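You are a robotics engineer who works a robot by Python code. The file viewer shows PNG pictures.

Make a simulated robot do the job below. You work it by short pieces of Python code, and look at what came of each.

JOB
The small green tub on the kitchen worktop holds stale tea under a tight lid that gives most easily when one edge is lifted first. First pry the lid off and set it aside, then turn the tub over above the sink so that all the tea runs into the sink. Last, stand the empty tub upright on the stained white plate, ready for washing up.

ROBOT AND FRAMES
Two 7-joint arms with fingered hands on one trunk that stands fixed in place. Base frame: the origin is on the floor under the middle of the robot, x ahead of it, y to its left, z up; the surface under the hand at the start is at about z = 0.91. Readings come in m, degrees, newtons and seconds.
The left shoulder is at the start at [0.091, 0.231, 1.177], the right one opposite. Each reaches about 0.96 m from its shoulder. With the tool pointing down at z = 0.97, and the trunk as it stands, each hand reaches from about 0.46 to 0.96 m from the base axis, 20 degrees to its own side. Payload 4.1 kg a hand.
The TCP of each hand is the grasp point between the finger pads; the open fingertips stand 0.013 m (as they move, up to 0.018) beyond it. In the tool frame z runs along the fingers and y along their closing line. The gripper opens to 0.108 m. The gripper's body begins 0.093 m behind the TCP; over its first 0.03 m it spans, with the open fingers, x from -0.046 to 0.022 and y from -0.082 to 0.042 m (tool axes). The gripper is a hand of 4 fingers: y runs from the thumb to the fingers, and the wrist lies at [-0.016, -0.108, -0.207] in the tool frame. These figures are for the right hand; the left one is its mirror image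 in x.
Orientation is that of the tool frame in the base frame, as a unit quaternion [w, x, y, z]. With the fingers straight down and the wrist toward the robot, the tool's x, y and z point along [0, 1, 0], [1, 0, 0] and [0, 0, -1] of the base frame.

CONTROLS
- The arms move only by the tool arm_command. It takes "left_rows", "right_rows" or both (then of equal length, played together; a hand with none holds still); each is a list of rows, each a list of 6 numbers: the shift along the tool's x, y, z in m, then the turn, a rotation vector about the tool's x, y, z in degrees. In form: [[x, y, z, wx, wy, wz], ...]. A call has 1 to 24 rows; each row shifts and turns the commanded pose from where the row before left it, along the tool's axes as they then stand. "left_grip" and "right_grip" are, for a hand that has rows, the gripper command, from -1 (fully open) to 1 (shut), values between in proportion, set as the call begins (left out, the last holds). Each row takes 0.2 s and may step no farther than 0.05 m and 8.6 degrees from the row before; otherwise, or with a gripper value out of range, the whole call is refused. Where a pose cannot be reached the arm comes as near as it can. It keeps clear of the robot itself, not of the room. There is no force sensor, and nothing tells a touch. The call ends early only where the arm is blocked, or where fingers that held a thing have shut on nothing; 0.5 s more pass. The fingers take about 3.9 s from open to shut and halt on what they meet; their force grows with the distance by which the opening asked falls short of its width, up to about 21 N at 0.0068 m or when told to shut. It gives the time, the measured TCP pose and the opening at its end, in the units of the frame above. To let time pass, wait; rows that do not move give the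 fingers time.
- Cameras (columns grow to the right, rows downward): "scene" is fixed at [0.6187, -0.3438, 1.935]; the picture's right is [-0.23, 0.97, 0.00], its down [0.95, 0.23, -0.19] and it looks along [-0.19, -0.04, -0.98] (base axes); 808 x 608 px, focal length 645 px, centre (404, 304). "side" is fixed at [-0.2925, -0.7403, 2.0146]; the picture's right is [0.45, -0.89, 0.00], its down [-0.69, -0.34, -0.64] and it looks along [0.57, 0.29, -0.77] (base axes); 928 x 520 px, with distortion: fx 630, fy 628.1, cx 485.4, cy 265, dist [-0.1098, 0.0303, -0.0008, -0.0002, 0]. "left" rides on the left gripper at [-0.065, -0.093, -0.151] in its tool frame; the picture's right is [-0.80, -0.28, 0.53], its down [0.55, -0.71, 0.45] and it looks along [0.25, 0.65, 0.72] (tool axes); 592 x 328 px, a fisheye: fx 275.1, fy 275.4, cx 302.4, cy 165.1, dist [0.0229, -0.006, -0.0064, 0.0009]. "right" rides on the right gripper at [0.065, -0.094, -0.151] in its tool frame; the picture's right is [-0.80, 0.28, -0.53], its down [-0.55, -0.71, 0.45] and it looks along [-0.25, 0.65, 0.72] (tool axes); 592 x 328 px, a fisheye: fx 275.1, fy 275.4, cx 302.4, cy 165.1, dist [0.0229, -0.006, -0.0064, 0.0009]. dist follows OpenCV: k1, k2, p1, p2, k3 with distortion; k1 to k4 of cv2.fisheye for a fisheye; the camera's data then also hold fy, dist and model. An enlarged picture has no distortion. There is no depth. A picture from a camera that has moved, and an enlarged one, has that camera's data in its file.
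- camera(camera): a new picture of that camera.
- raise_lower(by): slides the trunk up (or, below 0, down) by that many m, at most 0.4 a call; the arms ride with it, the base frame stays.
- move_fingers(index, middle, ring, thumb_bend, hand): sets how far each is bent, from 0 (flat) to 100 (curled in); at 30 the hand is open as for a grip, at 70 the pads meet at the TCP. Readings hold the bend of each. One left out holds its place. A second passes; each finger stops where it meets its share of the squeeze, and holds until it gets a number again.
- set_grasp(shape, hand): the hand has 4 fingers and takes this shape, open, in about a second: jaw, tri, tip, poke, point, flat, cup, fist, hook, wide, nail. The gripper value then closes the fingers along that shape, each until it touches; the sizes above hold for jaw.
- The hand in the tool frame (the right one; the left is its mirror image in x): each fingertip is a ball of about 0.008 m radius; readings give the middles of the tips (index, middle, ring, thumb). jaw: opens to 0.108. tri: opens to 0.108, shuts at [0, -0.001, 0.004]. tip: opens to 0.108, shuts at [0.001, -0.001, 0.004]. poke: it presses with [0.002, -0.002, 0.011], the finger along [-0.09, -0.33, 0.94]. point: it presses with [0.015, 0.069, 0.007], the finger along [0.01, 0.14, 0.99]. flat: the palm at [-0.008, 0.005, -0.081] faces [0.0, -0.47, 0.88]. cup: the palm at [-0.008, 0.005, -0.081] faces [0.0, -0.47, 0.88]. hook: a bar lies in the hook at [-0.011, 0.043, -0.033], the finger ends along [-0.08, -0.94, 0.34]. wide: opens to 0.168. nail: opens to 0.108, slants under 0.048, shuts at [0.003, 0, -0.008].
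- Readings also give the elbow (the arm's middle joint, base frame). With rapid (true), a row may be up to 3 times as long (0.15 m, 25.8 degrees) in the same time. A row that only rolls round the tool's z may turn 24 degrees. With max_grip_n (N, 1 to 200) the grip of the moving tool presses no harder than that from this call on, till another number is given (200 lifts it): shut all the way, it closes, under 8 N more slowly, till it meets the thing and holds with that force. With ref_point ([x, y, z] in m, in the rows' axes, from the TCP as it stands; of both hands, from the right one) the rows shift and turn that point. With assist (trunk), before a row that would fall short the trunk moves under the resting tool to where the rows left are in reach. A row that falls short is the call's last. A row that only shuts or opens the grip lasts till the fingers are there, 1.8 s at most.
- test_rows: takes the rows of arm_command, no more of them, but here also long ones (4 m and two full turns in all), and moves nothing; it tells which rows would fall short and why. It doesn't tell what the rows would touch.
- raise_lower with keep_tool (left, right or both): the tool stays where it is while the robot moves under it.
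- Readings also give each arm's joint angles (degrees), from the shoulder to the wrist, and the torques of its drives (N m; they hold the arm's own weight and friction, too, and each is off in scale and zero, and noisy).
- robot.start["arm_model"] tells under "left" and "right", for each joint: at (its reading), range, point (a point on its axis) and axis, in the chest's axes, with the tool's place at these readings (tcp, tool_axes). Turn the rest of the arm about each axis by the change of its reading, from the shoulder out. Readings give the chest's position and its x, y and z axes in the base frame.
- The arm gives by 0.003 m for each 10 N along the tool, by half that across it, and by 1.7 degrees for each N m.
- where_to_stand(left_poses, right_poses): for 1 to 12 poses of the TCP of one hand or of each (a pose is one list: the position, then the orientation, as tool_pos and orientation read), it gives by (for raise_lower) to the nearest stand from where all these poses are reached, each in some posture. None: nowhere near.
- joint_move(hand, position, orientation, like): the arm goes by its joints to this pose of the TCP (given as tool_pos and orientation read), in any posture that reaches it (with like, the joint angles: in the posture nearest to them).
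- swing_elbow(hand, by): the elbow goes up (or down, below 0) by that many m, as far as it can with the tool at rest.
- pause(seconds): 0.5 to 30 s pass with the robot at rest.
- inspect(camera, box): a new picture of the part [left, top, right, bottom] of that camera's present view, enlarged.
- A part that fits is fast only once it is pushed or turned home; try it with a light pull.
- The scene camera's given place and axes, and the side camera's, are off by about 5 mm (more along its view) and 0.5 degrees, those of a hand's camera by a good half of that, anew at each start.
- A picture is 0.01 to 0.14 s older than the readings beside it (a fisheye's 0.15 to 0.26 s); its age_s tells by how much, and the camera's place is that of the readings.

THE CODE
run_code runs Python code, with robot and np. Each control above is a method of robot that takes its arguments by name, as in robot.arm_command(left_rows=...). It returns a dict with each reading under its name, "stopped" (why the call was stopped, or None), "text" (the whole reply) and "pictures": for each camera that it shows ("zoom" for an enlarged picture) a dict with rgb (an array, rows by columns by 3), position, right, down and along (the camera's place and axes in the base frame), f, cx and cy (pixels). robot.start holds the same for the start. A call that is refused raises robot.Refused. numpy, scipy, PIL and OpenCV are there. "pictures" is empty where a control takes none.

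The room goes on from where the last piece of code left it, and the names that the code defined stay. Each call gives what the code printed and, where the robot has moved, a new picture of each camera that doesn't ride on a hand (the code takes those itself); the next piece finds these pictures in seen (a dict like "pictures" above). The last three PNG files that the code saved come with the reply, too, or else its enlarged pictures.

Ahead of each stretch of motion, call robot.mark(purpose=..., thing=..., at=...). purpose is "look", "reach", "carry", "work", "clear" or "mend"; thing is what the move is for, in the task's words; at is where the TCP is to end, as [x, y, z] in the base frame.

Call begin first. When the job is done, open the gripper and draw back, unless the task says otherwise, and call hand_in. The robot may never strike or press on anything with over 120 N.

Request:
begin()

```text
The code runs in /workdir/runs/start0.
t: 0.0
left_tool_pos: [0.6854, -0.1406, 1.249]
left_orientation: [-0.001, 0.707, 0.707, 0.0]
left_finger_gap: 0.1078
left_shape: jaw
left_bend: [30.0, 30.0, 30.0, 30.0]
left_fingertips: [[-0.0086, 0.0604, 0.0033], [0.01, 0.0614, 0.0034], [0.0282, 0.0617, -0.0003], [0.006, -0.0609, 0.0021]]
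left_joint angles: [101.7, 7.6, -39.1, 67.6, 45.8, -110.5, 63.0]
left_joint torques: [23.48, 7.97, 7.02, 2.93, -1.19, 0.72, -0.09]
left_elbow: [0.455, 0.124, 1.2473]
right_tool_pos: [0.436, -0.4965, 1.182]
right_orientation: [-0.001, 0.707, 0.707, 0.0]
right_finger_gap: 0.108
right_shape: jaw
right_bend: [30.0, 30.0, 30.0, 30.0]
right_fingertips: [[0.0094, 0.0611, 0.0042], [-0.0101, 0.0617, 0.0041], [-0.0283, 0.0618, -0.0001], [-0.0069, -0.0607, 0.0018]]
right_joint angles: [-1.3, 91.4, 43.2, 103.2, -87.7, 94.4, -166.2]
right_joint torques: [8.44, 16.97, 9.28, -0.88, 0.52, -0.88, -0.03]
right_elbow: [0.0926, -0.6217, 1.1827]
trunk travel left (down, up): [-0.659, 0.281]
chest position: [0.0038, -0.0032, 1.1519]
chest axes: [[1.0, 0.0, -0.0035], [0.0, 1.0, 0.0029], [0.0035, -0.0029, 1.0]]
at 0 s; pictures: scene, side
```

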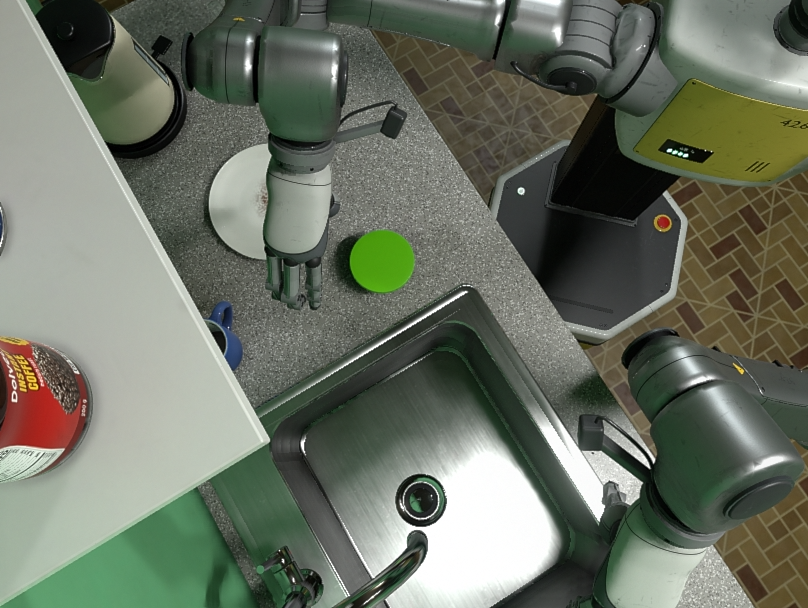

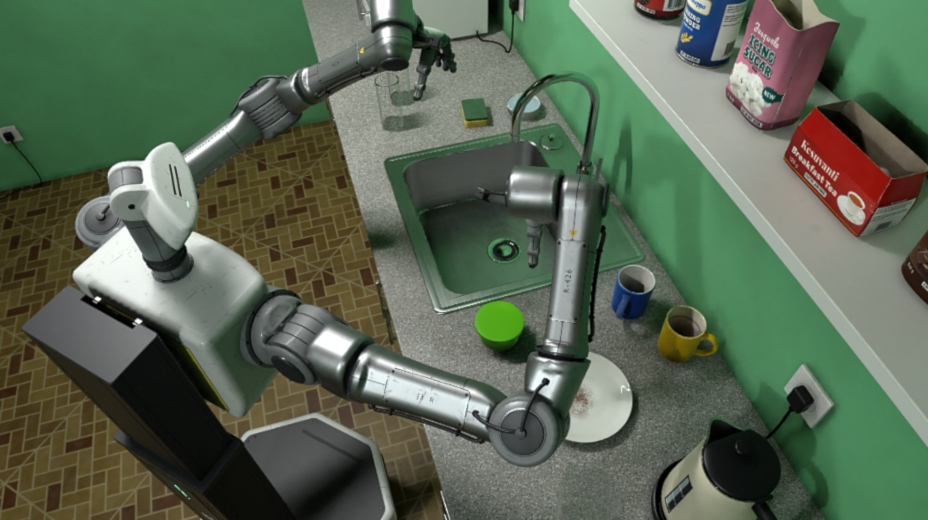

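```python
import numpy as np, cv2
from PIL import Image
print(robot.start.keys())
print(robot.start['arm_model'])
for k,v in robot.start['pictures'].items():
    print(k,{a:b for a,b in v.items() if a!='rgb'})
z1=robot.inspect(camera='scene',box=[322,215,442,305])
z2=robot.inspect(camera='side',box=[440,285,560,365])
print({a:b for a,b in z1['pictures']['zoom'].items() if a!='rgb'}, z1['pictures']['zoom']['rgb'].shape)
print({a:b for a,b in z2['pictures']['zoom'].items() if a!='rgb'}, z2['pictures']['zoom']['rgb'].shape)
print(z1['text'])
```

```text
dict_keys(['stopped', 'text', 't', 'left_tool_pos', 'left_orientation', 'left_finger_gap', 'left_shape', 'left_bend', 'left_fingertips', 'left_joint angles', 'left_joint torques', 'left_elbow', 'right_tool_pos', 'right_orientation', 'right_finger_gap', 'right_shape', 'right_bend', 'right_fingertips', 'right_joint angles', 'right_joint torques', 'right_elbow', 'trunk travel left (down, up)', 'chest position', 'chest axes', 'pictures', 'arm_model'])
{'left': {'at': [101.68, 7.63, -39.06, 67.6, 45.81, -110.49, 63.01], 'range': [[-66.0, 170.0], [-23.0, 147.0], [-147.0, 147.0], [2.0, 144.0], [-164.0, 164.0], [-115.0, 115.0], [-172.0, 172.0]], 'point': [[0.066, 0.169, 0.0001], [0.0872, 0.2349, 0.0249], [0.1981, 0.2099, 0.0416], [0.4485, 0.1261, 0.0972], [0.4931, 0.0416, 0.1522], [0.5676, -0.1154, 0.3084], [0.6009, -0.1156, 0.2647]], 'axis': [[0.001, -0.9562, -0.2928], [-0.2057, -0.2867, 0.9357], [-0.9652, 0.2172, -0.1456], [0.0042, -0.5438, -0.8392], [-0.1261, 0.8323, -0.5399], [-0.7084, -0.4565, -0.5383], [-0.6064, 0.0034, 0.7951]], 'slides': [False, False, False, False, False, False, False], 'tcp': [0.677, -0.1325, 0.1022], 'tool_axes': [[-0.0004, 1.0, -0.0045], [1.0, 0.0005, 0.0058], [0.0058, -0.0045, -1.0]]}, 'right': {'at':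 [-1.3, 91.36, 43.23, 103.18, -87.7, 94.42, -166.22], 'range': [[-66.0, 170.0], [-23.0, 147.0], [-147.0, 147.0], [2.0, 144.0], [-164.0, 164.0], [-115.0, 115.0], [-172.0, 172.0]], 'point': [[0.066, -0.1624, 0.001], [0.0655, -0.236, 0.0012], [0.0648, -0.3508, 0.0043], [0.0865, -0.6183, 0.0326], [0.168, -0.6234, 0.1066], [0.3179, -0.5061, 0.2423], [0.3513, -0.5063, 0.1986]], 'axis': [[-0.001, -0.9545, 0.2982], [-0.9998, 0.0068, 0.0181], [-0.0063, -0.9996, 0.0266], [-0.6714, 0.0239, 0.7407], [0.7229, 0.2409, 0.6476], [-0.1897, 0.9704, -0.1492], [0.6067, -0.0037, -0.795]], 'slides': [False, False, False, False, False, False, False], 'tcp': [0.4274, -0.4909, 0.0359], 'tool_axes': [[-0.0003, 1.0, -0.0048], [1.0, 0.0003, 0.0061], [0.0061, -0.0048, -1.0]]}}
scene {'position': array([ 0.6187, -0.3438,  1.935 ]), 'right': array([-0.2311,  0.9729,  0.    ]), 'down': array([ 0.9545,  0.2268, -0.1938]), 'along': array([-0.1885, -0.0448, -0.9811]), 'f': 644.8, 'cx': 404.0, 'cy': 304.0, 'age_s': 0.101}
right {'position': array([ 0.3423, -0.4335,  1.3338]), 'right': array([ 0.2827, -0.7997,  0.5297]), 'down': array([-0.7071, -0.5468, -0.4483]), 'along': array([ 0.6481, -0.2478, -0.7201]), 'f': 275.1, 'cx': 302.4, 'cy': 165.1, 'fy': 275.4, 'dist': array([ 0.0229, -0.006 , -0.0064,  0.0009]), 'model': 'fisheye', 'age_s': 0.236}
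left {'position': array([ 0.5914, -0.2054,  1.3986]), 'right': array([-0.2824, -0.7974, -0.5332]), 'down': array([-0.7072,  0.5486, -0.4459]), 'along': array([ 0.6481,  0.2512, -0.7189]), 'f': 275.1, 'cx': 302.4, 'cy': 165.1, 'fy': 275.4, 'dist': array([ 0.0229, -0.006 , -0.0064,  0.0009]), 'model': 'fisheye', 'age_s': 0.213}
side {'position': array([-0.2925, -0.7403,  2.0146]), 'right': array([ 0.4479, -0.8941,  0.    ]), 'down': array([-0.6859, -0.3437, -0.6414]), 'along': array([ 0.5734,  0.2873, -0.7672]), 'f': 630.0, 'cx': 485.4, 'cy': 265.0, 'fy': 628.1, 'dist': array([-0.1098,  0.0303, -0.0008, -0.0002,  0.    ]), 'model': 'radial', 'age_s': 0.107}
{'position': array([ 0.6187, -0.3438,  1.935 ]), 'right': array([-0.2311,  0.9729,  0.    ]), 'down': array([ 0.9545,  0.2268, -0.1938]), 'along': array([-0.1885, -0.0448, -0.9811]), 'f': 4341.6, 'cx': 552.1, 'cy': 600.3, 'age_s': 0.101} (608, 808, 3)
{'position': array([-0.2925, -0.7403,  2.0146]), 'right': array([ 0.4479, -0.8941,  0.    ]), 'down': array([-0.6859, -0.3437, -0.6414]), 'along': array([ 0.5734,  0.2873, -0.7672]), 'f': 4047.0, 'cx': 369.6, 'cy': -129.0, 'age_s': 0.107} (518, 928, 3)
6.73 times; it has an f, cx and cy of its own
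at 0 s; pictures: 002_zoom.png, 003_zoom.png
```

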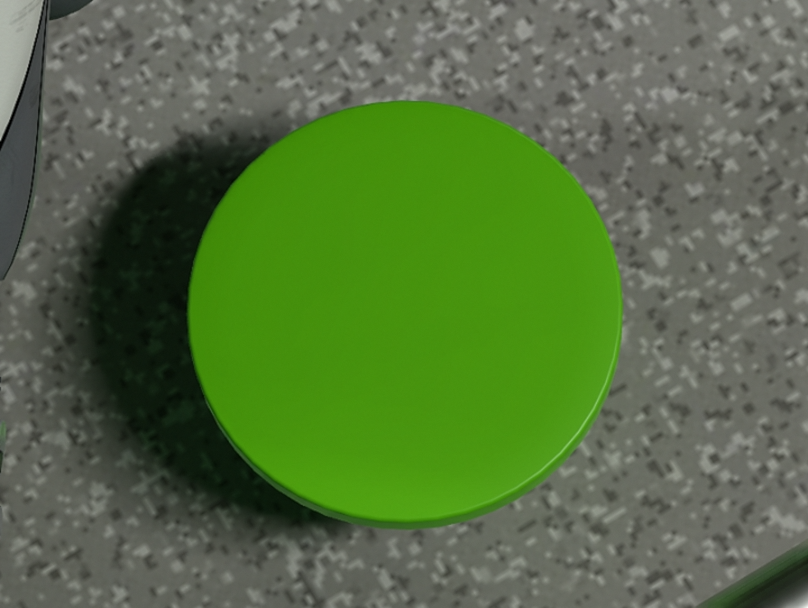

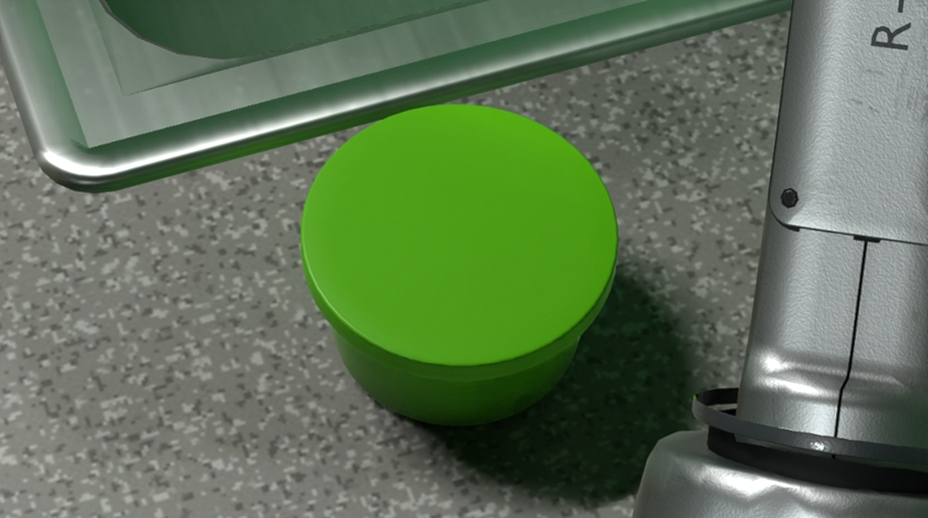

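```python
from scipy.spatial.transform import Rotation as Rot
from scipy.optimize import least_squares
def ray(p,u,v):
    fy=p.get('fy',p['f'])
    K=np.array([[p['f'],0,p['cx']],[0,fy,p['cy']],[0,0,1.]])
    if p.get('model')=='fisheye':
        x,y=cv2.fisheye.undistortPoints(np.array([[[u,v]]],float),K,np.array(p['dist'],float))[0,0]
    elif p.get('dist') is not None:
        x,y=cv2.undistortPoints(np.array([[[u,v]]],float),K,np.array(p['dist'],float))[0,0]
    else:
        x,y=(u-p['cx'])/p['f'],(v-p['cy'])/fy
    d=x*np.array(p['right'])+y*np.array(p['down'])+np.array(p['along'])
    return np.array(p['position']),d/np.linalg.norm(d)
def onz(p,u,v,z):
    o,d=ray(p,u,v); return o+d*(z-o[2])/d[2]
def proj(p,P):
    P=np.atleast_2d(P)-np.array(p['position'])
    C=np.stack([P@p['right'],P@p['down'],P@p['along']],1)
    fy=p.get('fy',p['f'])
    K=np.array([[p['f'],0,p['cx']],[0,fy,p['cy']],[0,0,1.]])
    if p.get('model')=='fisheye':
        return cv2.fisheye.projectPoints(C[:,None,:].astype(float),np.zeros(3),np.zeros(3),K,np.array(p['dist'],float))[0][:,0]
    d=p.get('dist'); d=np.zeros(5) if d is None else np.array(d,float)
    return cv2.projectPoints(C.astype(float),np.zeros(3),np.zeros(3),K,d)[0][:,0]
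def tri(*obs):
    A=np.zeros((3,3));b=np.zeros(3)
    R=[ray(*o) for o in obs]
    for o,d in R:
        M=np.eye(3)-np.outer(d,d);A+=M;b+=M@o
    P=np.linalg.solve(A,b)
    return P,[np.linalg.norm(np.cross(P-o,d)) for o,d in R]
Z1=z1['pictures']['zoom'];Z2=z2['pictures']['zoom']
S=robot.start['pictures']['scene'];D=robot.start['pictures']['side']
print(tri((Z1,405,311),(Z2,460,235)))
def gmask(rgb):
    r,g,b=[rgb[...,i].astype(int) for i in range(3)]
    return ((g>r+25)&(g>b+60)).astype(np.uint8)
for nm in ['left','right']:
    p=robot.camera(camera=nm)['pictures'][nm]
    Image.fromarray(p['rgb']).resize((1184,656),Image.LANCZOS).save(nm+'.png')
```

```text
(array([ 0.37333814, -0.4378227 ,  0.96140983]), [np.float64(0.0006854227585134483), np.float64(0.000685422758513401)])
at 0 s; pictures: left.png, right.png
```

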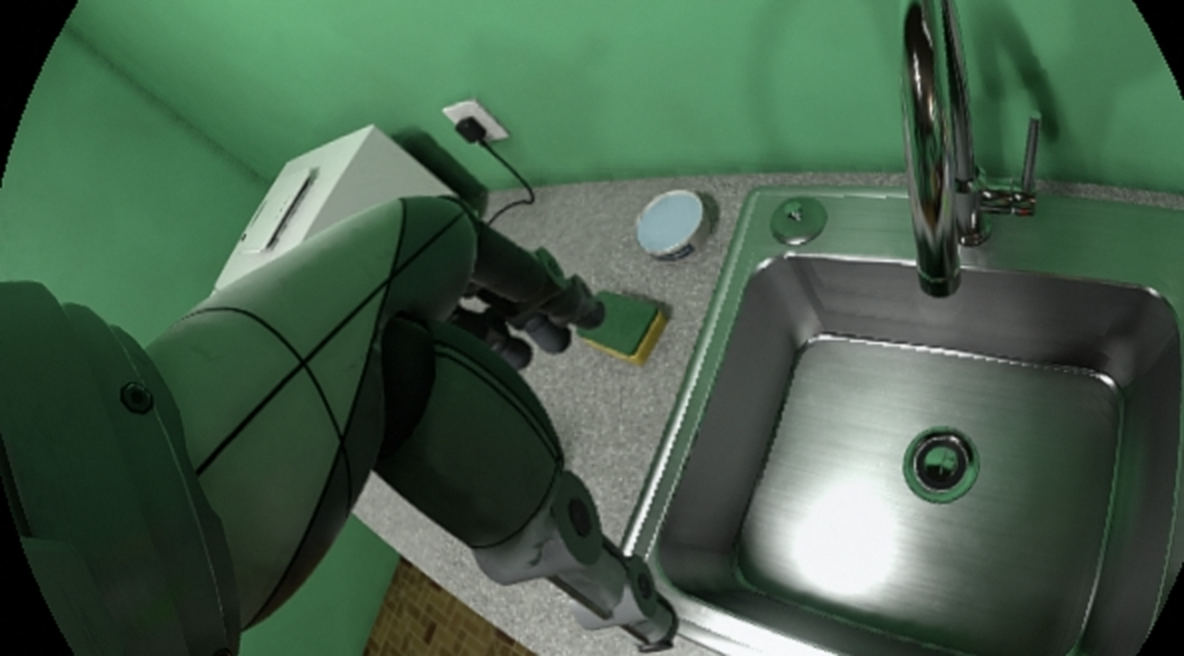

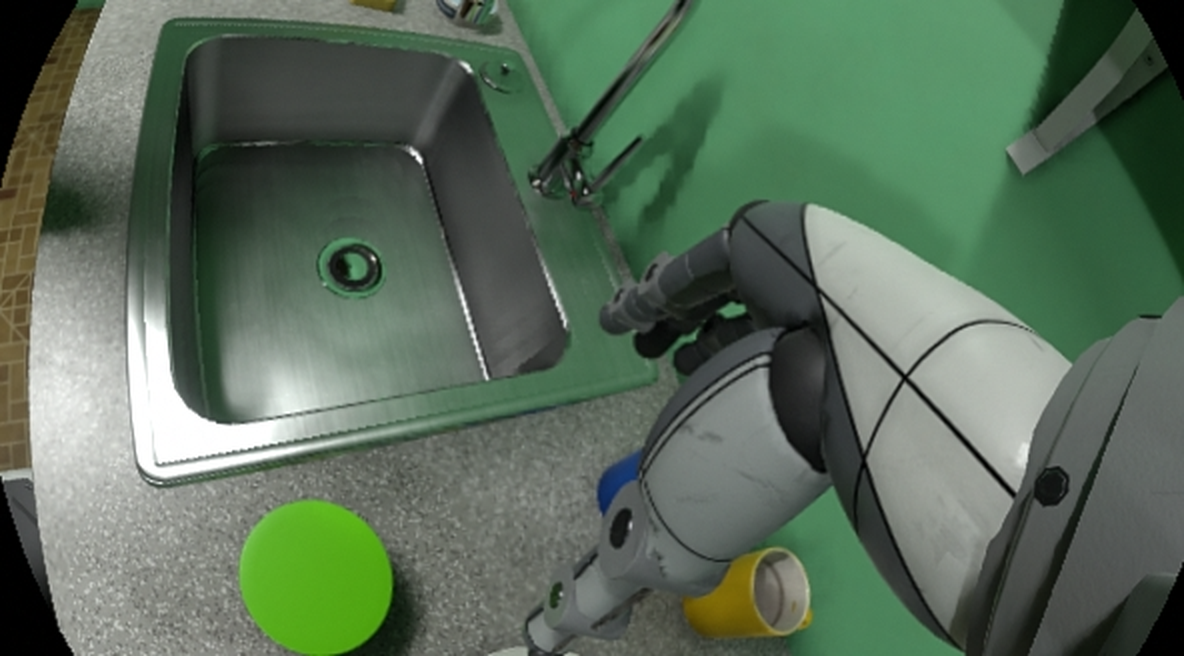

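```python
z3=robot.inspect(camera='right',box=[100,235,220,328]);Z3=z3['pictures']['zoom']
print({a:b for a,b in Z3.items() if a!='rgb'},Z3['rgb'].shape)
Image.fromarray(Z3['rgb']).save('z3.png')
z2b=robot.inspect(camera='side',box=[462,295,538,357]);Z2b=z2b['pictures']['zoom']
im=Z2b['rgb'].astype(float)/255
Image.fromarray((im**0.55*255).astype(np.uint8)).save('z2b.png')
print({a:b for a,b in Z2b.items() if a!='rgb'},Z2b['rgb'].shape)
```

```text
{'position': array([ 0.3423, -0.4335,  1.3338]), 'right': array([ 0.2827, -0.7997,  0.5297]), 'down': array([-0.7071, -0.5468, -0.4483]), 'along': array([ 0.6481, -0.2478, -0.7201]), 'f': 803.2, 'cx': 844.6, 'cy': -150.9, 'age_s': 0.236} (592, 592, 3)
{'position': array([-0.2925, -0.7403,  2.0146]), 'right': array([ 0.4479, -0.8941,  0.    ]), 'down': array([-0.6859, -0.3437, -0.6414]), 'along': array([ 0.5734,  0.2873, -0.7672]), 'f': 5221.0, 'cx': 342.2, 'cy': -249.5, 'age_s': 0.107} (518, 928, 3)
at 0 s; pictures: z3.png, z2b.png
```

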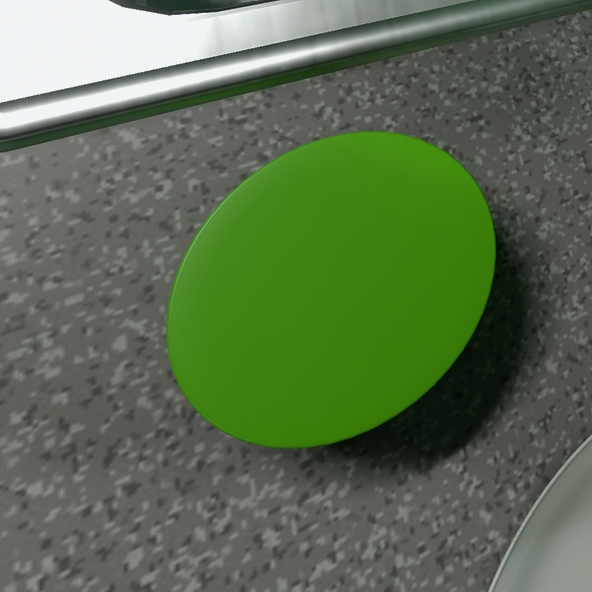

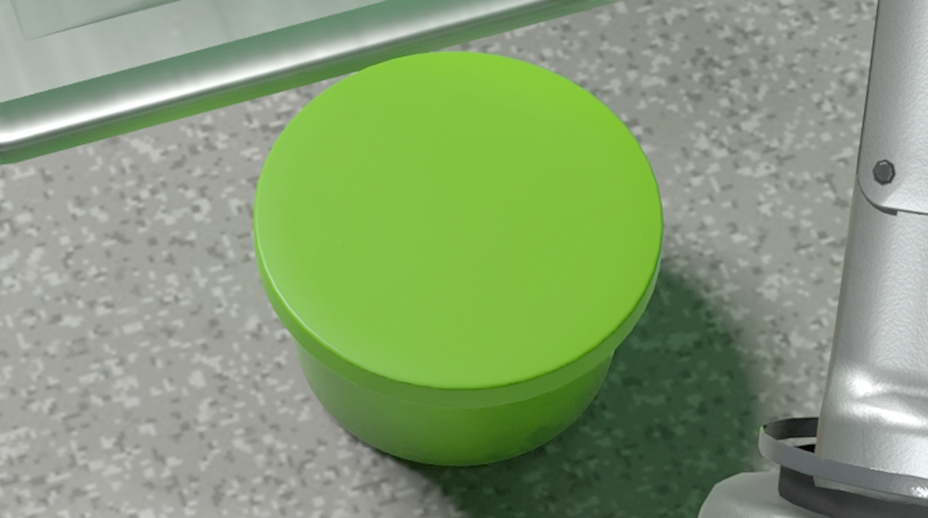

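```python
def contour(Z):
    m=gmask(Z['rgb']); m=cv2.morphologyEx(m,cv2.MORPH_OPEN,np.ones((5,5),np.uint8))
    cs,_=cv2.findContours(m,cv2.RETR_EXTERNAL,cv2.CHAIN_APPROX_NONE)
    return max(cs,key=cv2.contourArea)[:,0].astype(float)
def fitc(P):
    A=np.c_[2*P[:,0],2*P[:,1],np.ones(len(P))];b=(P[:,:2]**2).sum(1)
    s=np.linalg.lstsq(A,b,rcond=None)[0];r=np.sqrt(s[2]+s[0]**2+s[1]**2)
    return np.round([s[0],s[1],r,np.std(np.linalg.norm(P[:,:2]-s[:2],axis=1))],4)
c1=contour(Z1)[::10];c3=contour(Z3)[::10]
top2=[(254,215),(262,180),(300,110),(360,69),(456,51),(560,74),(630,135),(663,220),(645,290),(590,352),(530,379),(460,388),(380,376),(320,343),(275,290)]
for z in [0.955,0.96,0.965,0.97]:
    print(z,fitc(np.array([onz(Z1,u,v,z) for u,v in c1 if v<380])),fitc(np.array([onz(Z3,u,v,z) for u,v in c3])),fitc(np.array([onz(Z2b,u,v,z) for u,v in top2])))
bot2=[(302,365),(320,402),(360,439),(410,460),(460,466),(520,456),(570,428),(600,392),(611,365)]
for z in [0.9,0.905,0.91,0.915]:
    print(z,fitc(np.array([onz(Z2b,u,v,z) for u,v in bot2[1:-1]])))
sk=[(262,280),(296,340),(340,376),(400,401),(460,408),(540,396),(610,351),(650,295)]
for z in [0.945,0.95,0.955]:
    print('skirt',z,fitc(np.array([onz(Z2b,u,v,z) for u,v in sk])))
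# landmarks
print('sink corner',tri((S,466,286),(D,440,312)))
print('drain',tri((S,421,500),(D,504,250)))
for n,(u,v) in dict(edge1=(372,32),edge2=(765,606),sinkin1=(452,318),sinkin2=(272,432),sinkin3=(590,520),plateL=(209,200),plateB=(266,260),plateT=(262,144),mug=(225,355),kettle=(135,110)).items():
    print(n,onz(S,u,v,0.91).round(3))
for n,(u,v) in dict(pl1=(633,398),pl2=(590,443),pl3=(595,353),mugb=(630,308),mugy=(678,346),kettle=(700,500),glass=(393,122),sponge=(475,115),e1=(335,130),e2=(445,515),s1=(452,288),s2=(403,168),s3=(535,142),s4=(645,262),tapbase=(580,190)).items():
    print(n,onz(D,u,v,0.91).round(3))
print('spout',tri((S,417,540),(D,515,140)))
```

```text
0.955 [ 3.710e-01 -4.379e-01  5.070e-02  1.000e-04] [ 3.711e-01 -4.460e-01  5.070e-02  1.000e-04] [ 3.788e-01 -4.359e-01  5.030e-02  4.000e-04]
0.96 [ 3.723e-01 -4.374e-01  5.040e-02  1.000e-04] [ 3.707e-01 -4.459e-01  5.000e-02  1.000e-04] [ 3.756e-01 -4.374e-01  5.010e-02  4.000e-04]
0.965 [ 3.735e-01 -4.370e-01  5.010e-02  1.000e-04] [ 3.703e-01 -4.457e-01  4.930e-02  1.000e-04] [ 3.724e-01 -4.388e-01  4.980e-02  4.000e-04]
0.97 [ 3.748e-01 -4.365e-01  4.990e-02  1.000e-04] [ 3.699e-01 -4.455e-01  4.870e-02  1.000e-04] [ 3.693e-01 -4.402e-01  4.960e-02  4.000e-04]
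0.9 [ 3.818e-01 -4.348e-01  4.090e-02  1.000e-04]
0.905 [ 3.788e-01 -4.361e-01  4.070e-02  1.000e-04]
0.91 [ 3.758e-01 -4.375e-01  4.050e-02  1.000e-04]
0.915 [ 3.727e-01 -4.389e-01  4.030e-02  1.000e-04]
skirt 0.945 [ 3.791e-01 -4.357e-01  4.990e-02  2.000e-04]
skirt 0.95 [ 3.760e-01 -4.371e-01  4.970e-02  2.000e-04]
skirt 0.955 [ 3.728e-01 -4.386e-01  4.950e-02  2.000e-04]
sink corner (array([ 0.36980744, -0.29931449,  0.91195138]), [np.float64(1.0714816030622074e-05), np.float64(1.0714816030599309e-05)])
drain (array([ 0.72787823, -0.28590427,  0.74274292]), [np.float64(0.0008901920620076252), np.float64(0.000890192062007485)])
edge1 [-0.042 -0.559  0.91 ]
edge2 [0.742 0.236 0.91 ]
sinkin1 [ 0.426 -0.31   0.91 ]
sinkin2 [ 0.667 -0.544  0.91 ]
sinkin3 [ 0.682 -0.038  0.91 ]
plateL [ 0.325 -0.749  0.91 ]
plateB [ 0.402 -0.628  0.91 ]
plateT [ 0.207 -0.69   0.91 ]
mug [ 0.568 -0.649  0.91 ]
kettle [ 0.197 -0.92   0.91 ]
pl1 [ 0.358 -0.738  0.91 ]
pl2 [ 0.232 -0.696  0.91 ]
pl3 [ 0.422 -0.634  0.91 ]
mugb [ 0.565 -0.663  0.91 ]
mugy [ 0.515 -0.785  0.91 ]
kettle [ 0.215 -0.913  0.91 ]
glass [0.891 0.147 0.91 ]
sponge [ 1.024 -0.047  0.91 ]
e1 [0.788 0.276 0.91 ]
e2 [-0.007 -0.519  0.91 ]
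s1 [ 0.44 -0.29  0.91]
s2 [0.735 0.017 0.91 ]
s3 [ 0.989 -0.251  0.91 ]
s4 [ 0.706 -0.652  0.91 ]
tapbase [ 0.865 -0.43   0.91 ]
spout (array([ 0.74053633, -0.29796958,  1.11252871]), [np.float64(0.0006808308093274182), np.float64(0.0006808308093274079)])
at 0 s; pictures: none, as the robot has not moved
```

```python
a=robot.inspect(camera='scene',box=[200,130,440,320])['pictures']['zoom']
b=robot.inspect(camera='side',box=[360,10,500,130])['pictures']['zoom']
c=robot.inspect(camera='side',box=[460,155,620,280])['pictures']['zoom']
HA,HB,HC=a,b,c
```

```text
at 0 s; pictures: 008_zoom.png, 009_zoom.png, 010_zoom.png
```

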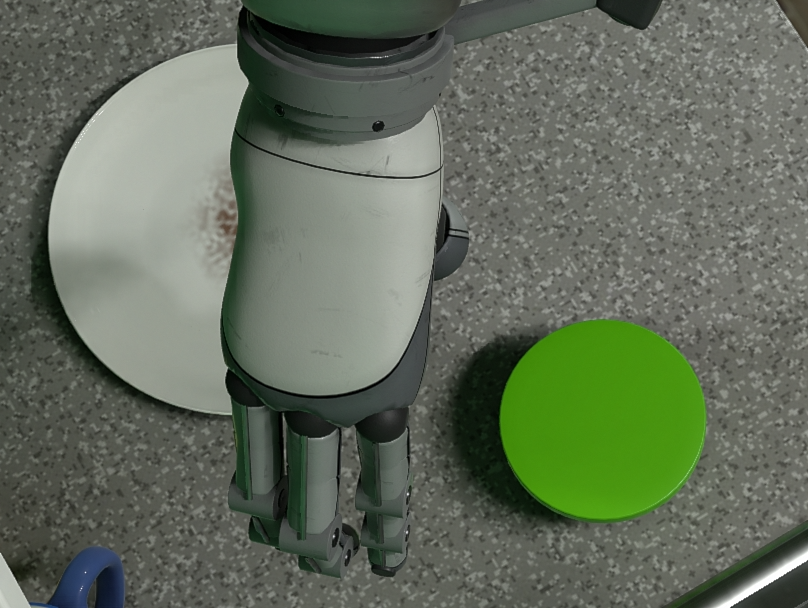

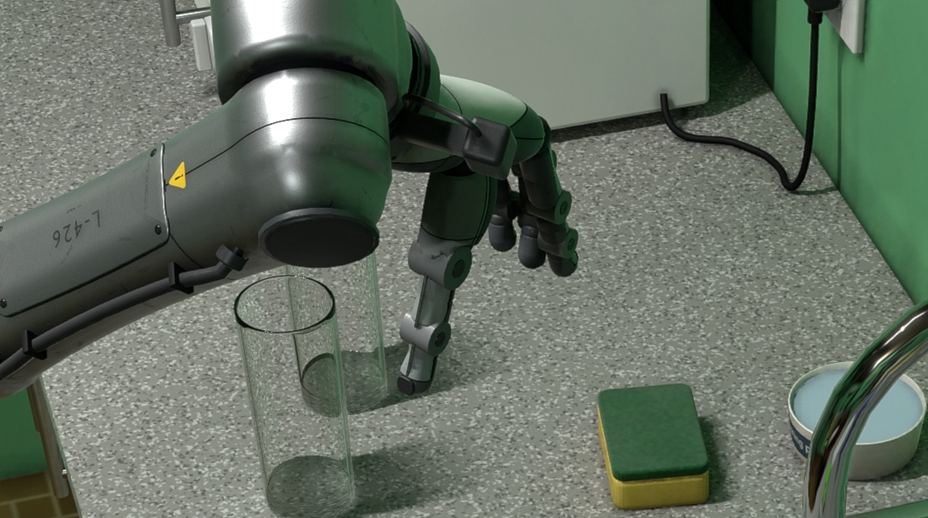

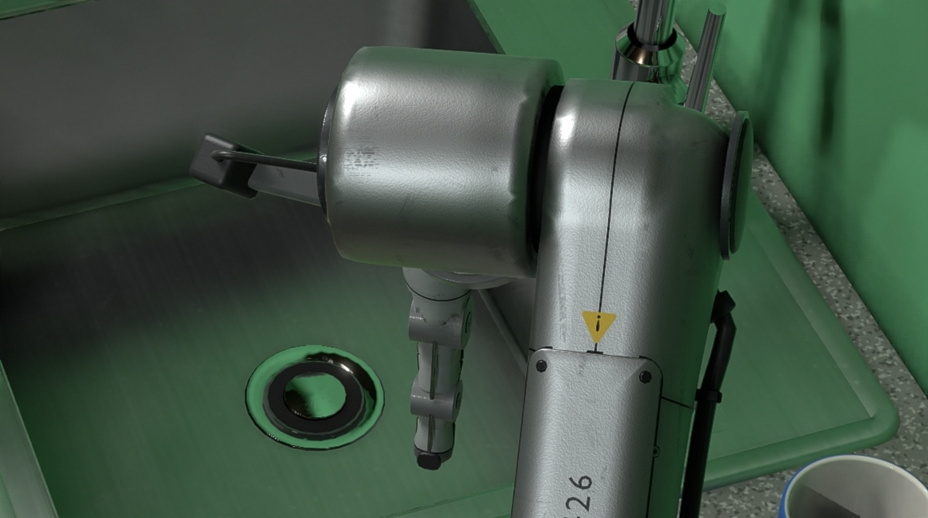

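```python
st=robot.start
def q2R(q): return Rot.from_quat([q[1],q[2],q[3],q[0]]).as_matrix()
def R2q(R):
    q=Rot.from_matrix(R).as_quat(); return [float(q[3]),float(q[0]),float(q[1]),float(q[2])]
pr=np.array(st['right_tool_pos']);Rr=q2R(st['right_orientation'])
pl=np.array(st['left_tool_pos']);Rl=q2R(st['left_orientation'])
RC=st['pictures']['right'];LC=st['pictures']['left']
def onx(p,u,v,x,pt,Rt):
    o,d=ray(p,u,v);o=Rt.T@(o-pt);d=Rt.T@d
    return (o+d*(x-o[0])/d[0]).round(3)
for n,(u,v),(u2,v2) in [('thMCP',(622,525),(467,325)),('thIP',(557,598),(458,403)),('iPIP',(655,275),(409,497)),('iDIP',(620,298),(408,532))]:
    P,e=tri((RC,u/2,v/2),(HC if n[0]=='t' else HA,u2,v2)); print(n,(Rr.T@(P-pr)).round(3),np.round(e,4))
for n,(u,v),(u2,v2) in [('thMCP',(582,518),(459,268)),('thIP',(645,585),(440,338)),('iPIP',(548,266),(565,207)),('iDIP',(583,287),(573,243)),('itip',(588,312),(563,262)),('thtip',(658,630),(414,380))]:
    P,e=tri((LC,u/2,v/2),(HB,u2,v2)); print('L',n,(Rl.T@(P-pl)).round(3),np.round(e,4))
for n,(u,v),x in [('thMCP',(622,525),0.006),('thIP',(557,598),0.003),('iPIP',(655,275),0.019),('iDIP',(620,298),0.018),('iMCP',(740,250),0.012),('thbase',(780,400),0.0)]:
    print(n,onx(RC,u/2,v/2,x,pr,Rr))
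a=robot.inspect(camera='right',box=[250,80,450,328])['pictures']['zoom']
```

```text
thMCP [-0.    -0.039 -0.043] [0.0053 0.0053]
thIP [-0.004 -0.055 -0.014] [0.0056 0.0056]
iPIP [ 0.019  0.044 -0.035] [0.0048 0.0048]
iDIP [ 0.017  0.053 -0.009] [0.0042 0.0042]
L thMCP [-0.012 -0.052 -0.062] [0.0032 0.0032]
L thIP [-0.003 -0.06  -0.025] [0.0032 0.0032]
L iPIP [-0.023  0.025 -0.055] [0.0009 0.0009]
L iDIP [-0.021  0.035 -0.03 ] [0. 0.]
L itip [-0.015  0.037 -0.016] [0.0006 0.0006]
L thtip [ 0.009 -0.068 -0.002] [0.0035 0.0035]
thMCP [ 0.006 -0.046 -0.047]
thIP [ 0.003 -0.061 -0.021]
iPIP [ 0.019  0.03  -0.048]
iDIP [ 0.018  0.038 -0.023]
iMCP [ 0.012  0.021 -0.08 ]
thbase [ 0.    -0.024 -0.086]
at 0 s; pictures: 011_zoom.png
```

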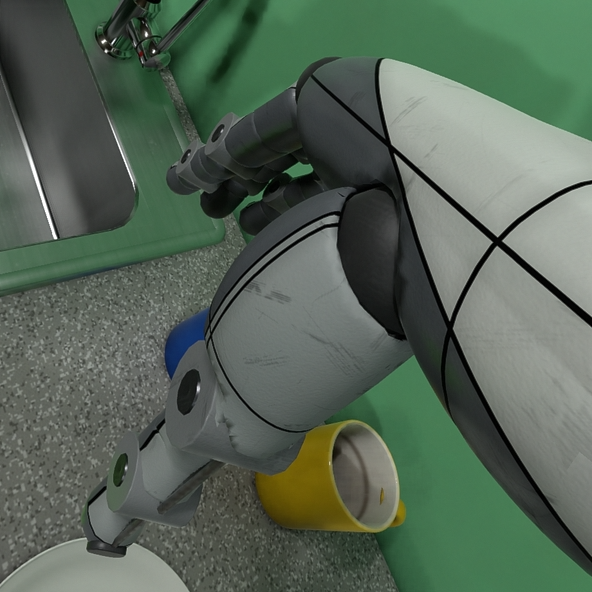

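```python
HD=a
def draw(p,P,im=None,col=(255,0,0),r=None):
    im=p['rgb'].copy() if im is None else im
    P=np.atleast_2d(P)
    for Q,(u,v) in zip(P,proj(p,P)):
        if abs(u)>1e4 or abs(v)>1e4: continue
        rr=2 if r is None else int(r*p['f']/((Q-p['position'])@p['along']))
        cv2.circle(im,(int(round(u)),int(round(v))),max(rr,1),col,1)
    return im
TR=pr+np.array(st['right_fingertips'])@Rr.T;TL=pl+np.array(st['left_fingertips'])@Rl.T
T=np.r_[TR,TL]
def mosaic(ims,h=520):
    return np.concatenate([cv2.resize(i,(int(i.shape[1]*h/i.shape[0]),h)) for i in ims],1)
Image.fromarray(mosaic([draw(HA,T,r=.008),draw(HD,TR,r=.008)],600)).save('a.png')
Image.fromarray(mosaic([draw(HB,T,r=.008)[:,200:700],draw(HC,T,r=.008)[:,200:700]],600)).save('b.png')
print(proj(HA,TR),proj(HD,TR),proj(HB,TL),proj(HC,TR))
```

```text
[[375.42840592 551.95776777]
 [324.68393458 541.64901952]
 [275.64439435 528.61778998]
 [415.31464863 238.89241748]] [[181.19918694 165.25580104]
 [217.77278048 189.55627482]
 [256.30522894 208.07295105]
 [113.77092347 491.29467982]] [[576.25417131 269.19290614]
 [545.77665224 259.28554309]
 [515.20377147 243.88623835]
 [433.56692731 383.75647905]] [[519.58487322 252.68599439]
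 [560.26499653 265.6506031 ]
 [599.19332311 272.12952422]
 [444.59504493 445.83642949]]
at 0 s; pictures: a.png, b.png
```

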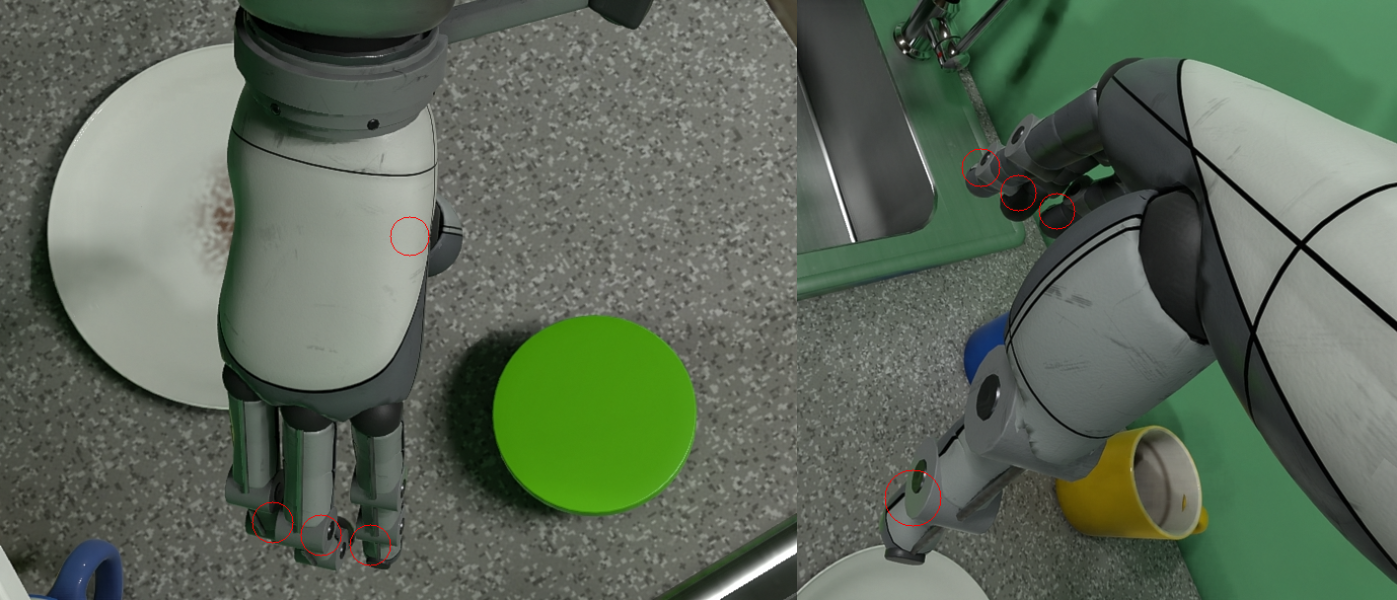

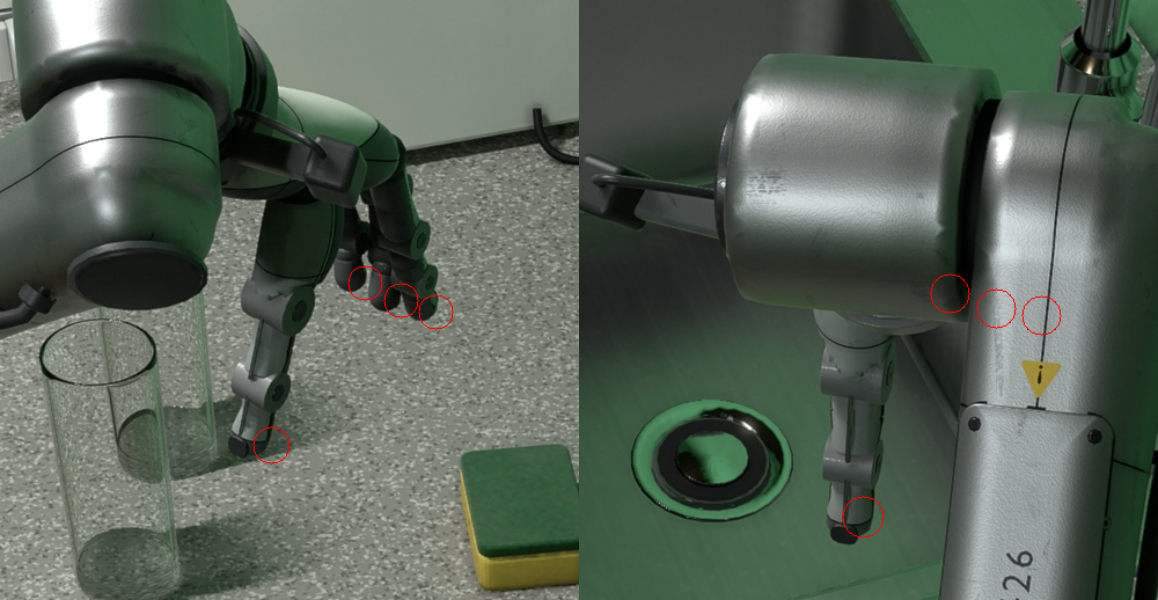

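```python
from scipy.spatial.transform import Slerp
AM=st['arm_model']
def rv(a,deg): 
    a=np.array(a,float); return Rot.from_rotvec(a/np.linalg.norm(a)*np.radians(deg)).as_matrix()
def fk(h,q,s=None):
    s=s or cur
    m=AM[h];R=np.eye(3);t=np.zeros(3);pts=[];axs=[]
    for i in range(7):
        p=np.array(m['point'][i]);a=np.array(m['axis'][i])
        pts.append(R@p+t);axs.append(R@a)
        Ri=rv(a,q[i]-m['at'][i]); t=R@(p-Ri@p)+t; R=R@Ri
    C=np.array(s['chest axes']).T;c=np.array(s['chest position'])
    return c+C@(R@np.array(m['tcp'])+t), C@R@np.array(m['tool_axes']).T, c+np.array(pts)@C.T, np.array(axs)@C.T
cur=st
for h in ['left','right']:
    p,R,pts,axs=fk(h,st[h+'_joint angles']);print(p.round(3),pts.round(3))
def ik(h,p,R,q0,w=0.002):
    lo,hi=np.array(AM[h]['range']).T
    def f(q):
        pp,RR,_,_=fk(h,q)
        return np.r_[(pp-p)*100,Rot.from_matrix(RR@R.T).as_rotvec()*30,(q-q0)*w]
    r=least_squares(f,np.clip(q0,lo+1,hi-1),bounds=(lo,hi))
    return r.x,np.linalg.norm(r.fun[:6])
def Rside(psi,th,roll=7):
    ps,t=np.radians([psi,th])
    f=np.array([np.cos(ps),np.sin(ps),0]);z=f*np.cos(t)+np.array([0,0,-np.sin(t)])
    y=np.array([np.sin(ps),-np.cos(ps),0]);x=np.cross(y,z)
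    return rv(f,-roll)@np.c_[x,y,z]
def Rdown(a):
    a=np.radians(a);y=np.array([np.cos(a),np.sin(a),0]);z=np.array([0,0,-1.]);return np.c_[np.cross(y,z),y,z]
C0=np.array([0.373,-0.442,0.912])
tipsR=np.array([[0.009,0.051,0.004],[-0.01,0.051,0.004],[-0.028,0.05,0],[-0.006,-0.051,0.002]])
print((tipsR@Rside(0,27).T).round(4))
for psi in [0,15,30,45,60]:
    q,e=ik('right',C0+[0,0,0.028],Rside(psi,27),np.array(st['right_joint angles']))
    _,_,pts,axs=fk('right',q)
    print('R',psi,q.round(0),round(e,3),'elbow',pts[3].round(2),'wrist',pts[5].round(3),axs[5].round(2))
for a in [-30,-45,-60,-75,-90]:
    q,e=ik('left',C0+[0,0,0.05],Rdown(a),np.array(st['left_joint angles']))
    _,_,pts,axs=fk('left',q)
    print('L',a,q.round(0),round(e,3),'elbow',pts[3].round(2),'wrist',pts[5].round(3),axs[5].round(2))
```

```text
[ 0.681 -0.136  1.251] [[ 0.07   0.166  1.152]
 [ 0.091  0.232  1.177]
 [ 0.202  0.207  1.193]
 [ 0.453  0.122  1.248]
 [ 0.497  0.038  1.302]
 [ 0.572 -0.12   1.458]
 [ 0.605 -0.12   1.414]]
[ 0.431 -0.494  1.185] [[ 0.07  -0.166  1.152]
 [ 0.069 -0.239  1.152]
 [ 0.069 -0.354  1.155]
 [ 0.09  -0.622  1.183]
 [ 0.172 -0.627  1.256]
 [ 0.323 -0.51   1.392]
 [ 0.356 -0.51   1.348]]
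[[ 0.0076 -0.0499  0.0124]
 [-0.001  -0.0519 -0.0044]
 [-0.0127 -0.0527 -0.0187]
 [-0.0009  0.0499 -0.0124]]
R 0 [ -11.  -23.   61.  144. -143.   50. -145.] 4.641 elbow [ 0.02 -0.11  0.79] wrist [ 0.178 -0.356  0.96 ] [0.61 0.58 0.54]
R 15 [  -7.  -15.   70.  144. -130.   68. -150.] 1.618 elbow [ 0.04 -0.17  0.78] wrist [ 0.157 -0.392  0.991] [0.49 0.64 0.59]
R 30 [ -23.    6.   56.  139. -119.   62. -139.] 0.001 elbow [-0.07 -0.29  0.8 ] wrist [ 0.148 -0.436  1.006] [0.31 0.85 0.43]
R 45 [ -25.   16.   52.  128. -102.   60. -150.] 0.001 elbow [-0.09 -0.36  0.82] wrist [ 0.155 -0.495  1.006] [0.13 0.8  0.59]
R 60 [ -23.   24.   49.  119.  -87.   66. -163.] 0.001 elbow [-0.07 -0.41  0.83] wrist [ 0.176 -0.55   1.006] [0.01 0.67 0.74]
L -30 [ 98. -23. -72.  76.  48. -86.  88.] 0.001 elbow [ 0.36 -0.04  1.14] wrist [ 0.287 -0.374  1.169] [-0.71  0.37 -0.6 ]
L -45 [ 88. -23. -67.  78.  41. -84.  69.] 0.0 elbow [ 0.37 -0.03  1.1 ] wrist [ 0.308 -0.354  1.169] [-0.78  0.27 -0.56]
L -60 [ 84. -21. -64.  80.  43. -79.  52.] 0.0 elbow [ 0.37 -0.01  1.08] wrist [ 0.333 -0.34   1.169] [-0.85  0.24 -0.47]
L -75 [ 83. -20. -62.  79.  50. -73.  34.] 0.001 elbow [ 0.38 -0.    1.08] wrist [ 0.361 -0.333  1.169] [-0.91  0.22 -0.34]
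L -90 [ 82. -21. -57.  76.  58. -71.  14.] 0.001 elbow [ 0.38 -0.    1.07] wrist [ 0.389 -0.334  1.169] [-0.97  0.2  -0.15]
at 0 s; pictures: none, as the robot has not moved
```

```python
def rows_from(p0,R0,poses):
    rows=[];p,R=np.array(p0,float),R0
    for p1,R1 in poses:
        rows.append([float(x) for x in np.r_[R.T@(np.array(p1)-p),np.degrees(Rot.from_matrix(R.T@R1).as_rotvec())]]);p,R=np.array(p1),R1
    return rows
U=np.array([0.702,0.712,0]);N=np.array([0.712,-0.702,0])
t=robot.test_rows(right_rows=rows_from(pr,Rr,[(C0-0.1*U+[0,0,0.08],Rside(45,27)),(C0+[0,0,0.028],Rside(45,27))]))
print(t)
# shelf edge: plane from scene line and side line
def plane(p,a,b):
    o,d1=ray(p,*a);_,d2=ray(p,*b);n=np.cross(d1,d2);n/=np.linalg.norm(n);return n,n@o
n1,d1=plane(S,(25,0),(270,440))
for uv in [(572,5),(750,218),(925,440)]:
    o,d=ray(D,*uv);P=o+d*(d1-n1@o)/(n1@d);print('shelf',P.round(3),((P-C0)@N).round(3),((P-C0)@U).round(3))
print('shelf end',onz(S,270,440,P[2]))
def family(h,p,R,q0,dz=0):
    # null-space sweep by elbow height
    lo,hi=np.array(AM[h]['range']).T;out=[]
    q=np.array(q0,float)
    for ez in np.arange(1.25,0.8,-0.06):
        def f(q):
            pp,RR,pts,_=fk(h,q)
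            return np.r_[(pp-p+[0,0,dz])*100,Rot.from_matrix(RR@R.T).as_rotvec()*30,(pts[3][2]-ez)*5]
        r=least_squares(f,np.clip(q,lo+1,hi-1),bounds=(lo,hi));q=r.x
        _,_,pts,axs=fk(h,q)
        print('   ',q.round(0),round(np.linalg.norm(r.fun[:6]),2),'elbow',(pts[3]+[0,0,dz]).round(2),'ax6',axs[5].round(2))
for dz in [0,0.15]:
    print('R',dz);family('right',C0+[0,0,0.028],Rside(45,27),st['right_joint angles'],dz)
    print('L',dz);family('left',C0+[0,0,0.05],Rdown(-50),st['left_joint angles'],dz)
```

```text
{'stopped': None, 'text': 'every row is in reach\nright fingertips at the last pose, as now bent (base frame): [[0.419, -0.479, 0.954], [0.415, -0.488, 0.938], [0.408, -0.497, 0.923], [0.328, -0.401, 0.926]]', 'every row is in reach': '', 'right fingertips at the last pose, as now bent (base frame)': [[0.419, -0.479, 0.954], [0.415, -0.488, 0.938], [0.408, -0.497, 0.923], [0.328, -0.401, 0.926]], 'pictures': {}}
shelf [ 0.637 -0.432  1.516] 0.181 0.192
shelf [ 0.277 -0.789  1.514] 0.175 -0.314
shelf [ 0.074 -0.99   1.514] 0.172 -0.6
shelf end [ 0.64373672 -0.42574261  1.51449243]
R 0
    [ -66.   71.   24.  126.  -85.  -14. -138.] 0.03 elbow [-0.13 -0.57  1.15] ax6 [0.07 0.91 0.4 ]
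    [ -66.   71.   24.  126.  -85.  -14. -138.] 0.01 elbow [-0.13 -0.57  1.15] ax6 [0.07 0.91 0.4 ]
    [ -64.   68.   25.  126.  -85.  -10. -140.] 0.0 elbow [-0.15 -0.56  1.13] ax6 [0.08 0.9  0.43]
    [ -58.   59.   21.  128.  -61.   -4. -172.] 0.0 elbow [-0.17 -0.54  1.07] ax6 [0.22 0.52 0.82]
    [ -58.   59.   21.  128.  -61.   -4. -172.] 0.05 elbow [-0.17 -0.54  1.07] ax6 [0.22 0.52 0.82]
    [ -57.   58.   21.  128.  -61.   -4. -172.] 0.1 elbow [-0.17 -0.54  1.07] ax6 [0.22 0.52 0.83]
    [ -57.   58.   21.  128.  -61.   -4. -172.] 0.15 elbow [-0.17 -0.54  1.07] ax6 [0.22 0.52 0.83]
    [ -57.   58.   21.  128.  -61.   -3. -172.] 0.2 elbow [-0.17 -0.54  1.07] ax6 [0.21 0.52 0.83]
L 0
    [116. -13. -87.  83.  66. -56.  84.] 0.0 elbow [ 0.37 -0.02  1.25] ax6 [-0.59  0.54 -0.6 ]
    [105. -15. -79.  82.  58. -67.  77.] 0.0 elbow [ 0.39 -0.01  1.19] ax6 [-0.67  0.45 -0.59]
    [ 94. -19. -71.  80.  49. -77.  70.] 0.0 elbow [ 0.38 -0.01  1.13] ax6 [-0.75  0.35 -0.56]
    [ 86. -23. -66.  79.  40. -83.  62.] 0.01 elbow [ 0.37 -0.02  1.08] ax6 [-0.81  0.25 -0.53]
    [ 85. -23. -65.  79.  40. -83.  62.] 0.04 elbow [ 0.37 -0.02  1.08] ax6 [-0.81  0.24 -0.53]
    [ 85. -23. -65.  79.  40. -83.  62.] 0.07 elbow [ 0.37 -0.02  1.08] ax6 [-0.81  0.24 -0.53]
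    [ 85. -23. -65.  79.  40. -83.  62.] 0.11 elbow [ 0.37 -0.02  1.08] ax6 [-0.81  0.24 -0.53]
    [ 85. -23. -65.  79.  40. -83.  62.] 0.14 elbow [ 0.37 -0.02  1.08] ax6 [-0.81  0.24 -0.53]
R 0.15
    [ -40.   28.   20.  113.  -87.   21. -172.] 1.83 elbow [-0.16 -0.41  1.04] ax6 [0.27 0.52 0.81]
    [ -40.   27.   20.  113.  -87.   22. -172.] 1.81 elbow [-0.16 -0.4   1.04] ax6 [0.27 0.52 0.81]
    [ -39.   26.   21.  113.  -88.   23. -172.] 1.79 elbow [-0.16 -0.4   1.03] ax6 [0.27 0.52 0.81]
    [ -39.   26.   22.  113.  -88.   24. -172.] 1.78 elbow [-0.16 -0.39  1.03] ax6 [0.27 0.52 0.81]
    [ -38.   25.   23.  113.  -89.   25. -172.] 1.78 elbow [-0.16 -0.39  1.03] ax6 [0.27 0.52 0.81]
    [ -38.   24.   23.  113.  -89.   26. -172.] 1.77 elbow [-0.15 -0.39  1.02] ax6 [0.27 0.51 0.81]
    [ -38.   23.   24.  113.  -90.   27. -172.] 1.77 elbow [-0.15 -0.38  1.02] ax6 [0.27 0.51 0.81]
    [ -37.   22.   25.  113.  -90.   28. -172.] 1.77 elbow [-0.15 -0.38  1.02] ax6 [0.27 0.51 0.81]
L 0.15
    [ 114.  -23. -110.   75.   59.  -39.  101.] 0.06 elbow [ 0.34 -0.06  1.35] ax6 [-0.36  0.72 -0.59]
    [ 112.  -23. -108.   75.   58.  -41.   98.] 0.0 elbow [ 0.35 -0.05  1.34] ax6 [-0.4  0.7 -0.6]
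    [ 98. -21. -99.  74.  50. -53.  87.] 0.0 elbow [ 0.37 -0.03  1.28] ax6 [-0.55  0.58 -0.6 ]
    [ 85. -22. -91.  73.  42. -62.  77.] 0.0 elbow [ 0.37 -0.01  1.22] ax6 [-0.67  0.45 -0.59]
    [ 79. -23. -87.  72.  37. -66.  72.] 0.04 elbow [ 0.36 -0.01  1.19] ax6 [-0.73  0.38 -0.57]
    [ 78. -23. -86.  72.  36. -66.  71.] 0.11 elbow [ 0.36 -0.01  1.19] ax6 [-0.73  0.37 -0.57]
    [ 77. -23. -86.  72.  36. -67.  71.] 0.17 elbow [ 0.36 -0.01  1.18] ax6 [-0.74  0.36 -0.57]
    [ 77. -23. -85.  72.  35. -67.  70.] 0.23 elbow [ 0.36 -0.01  1.18] ax6 [-0.74  0.36 -0.57]
at 0 s; pictures: scene, side
```

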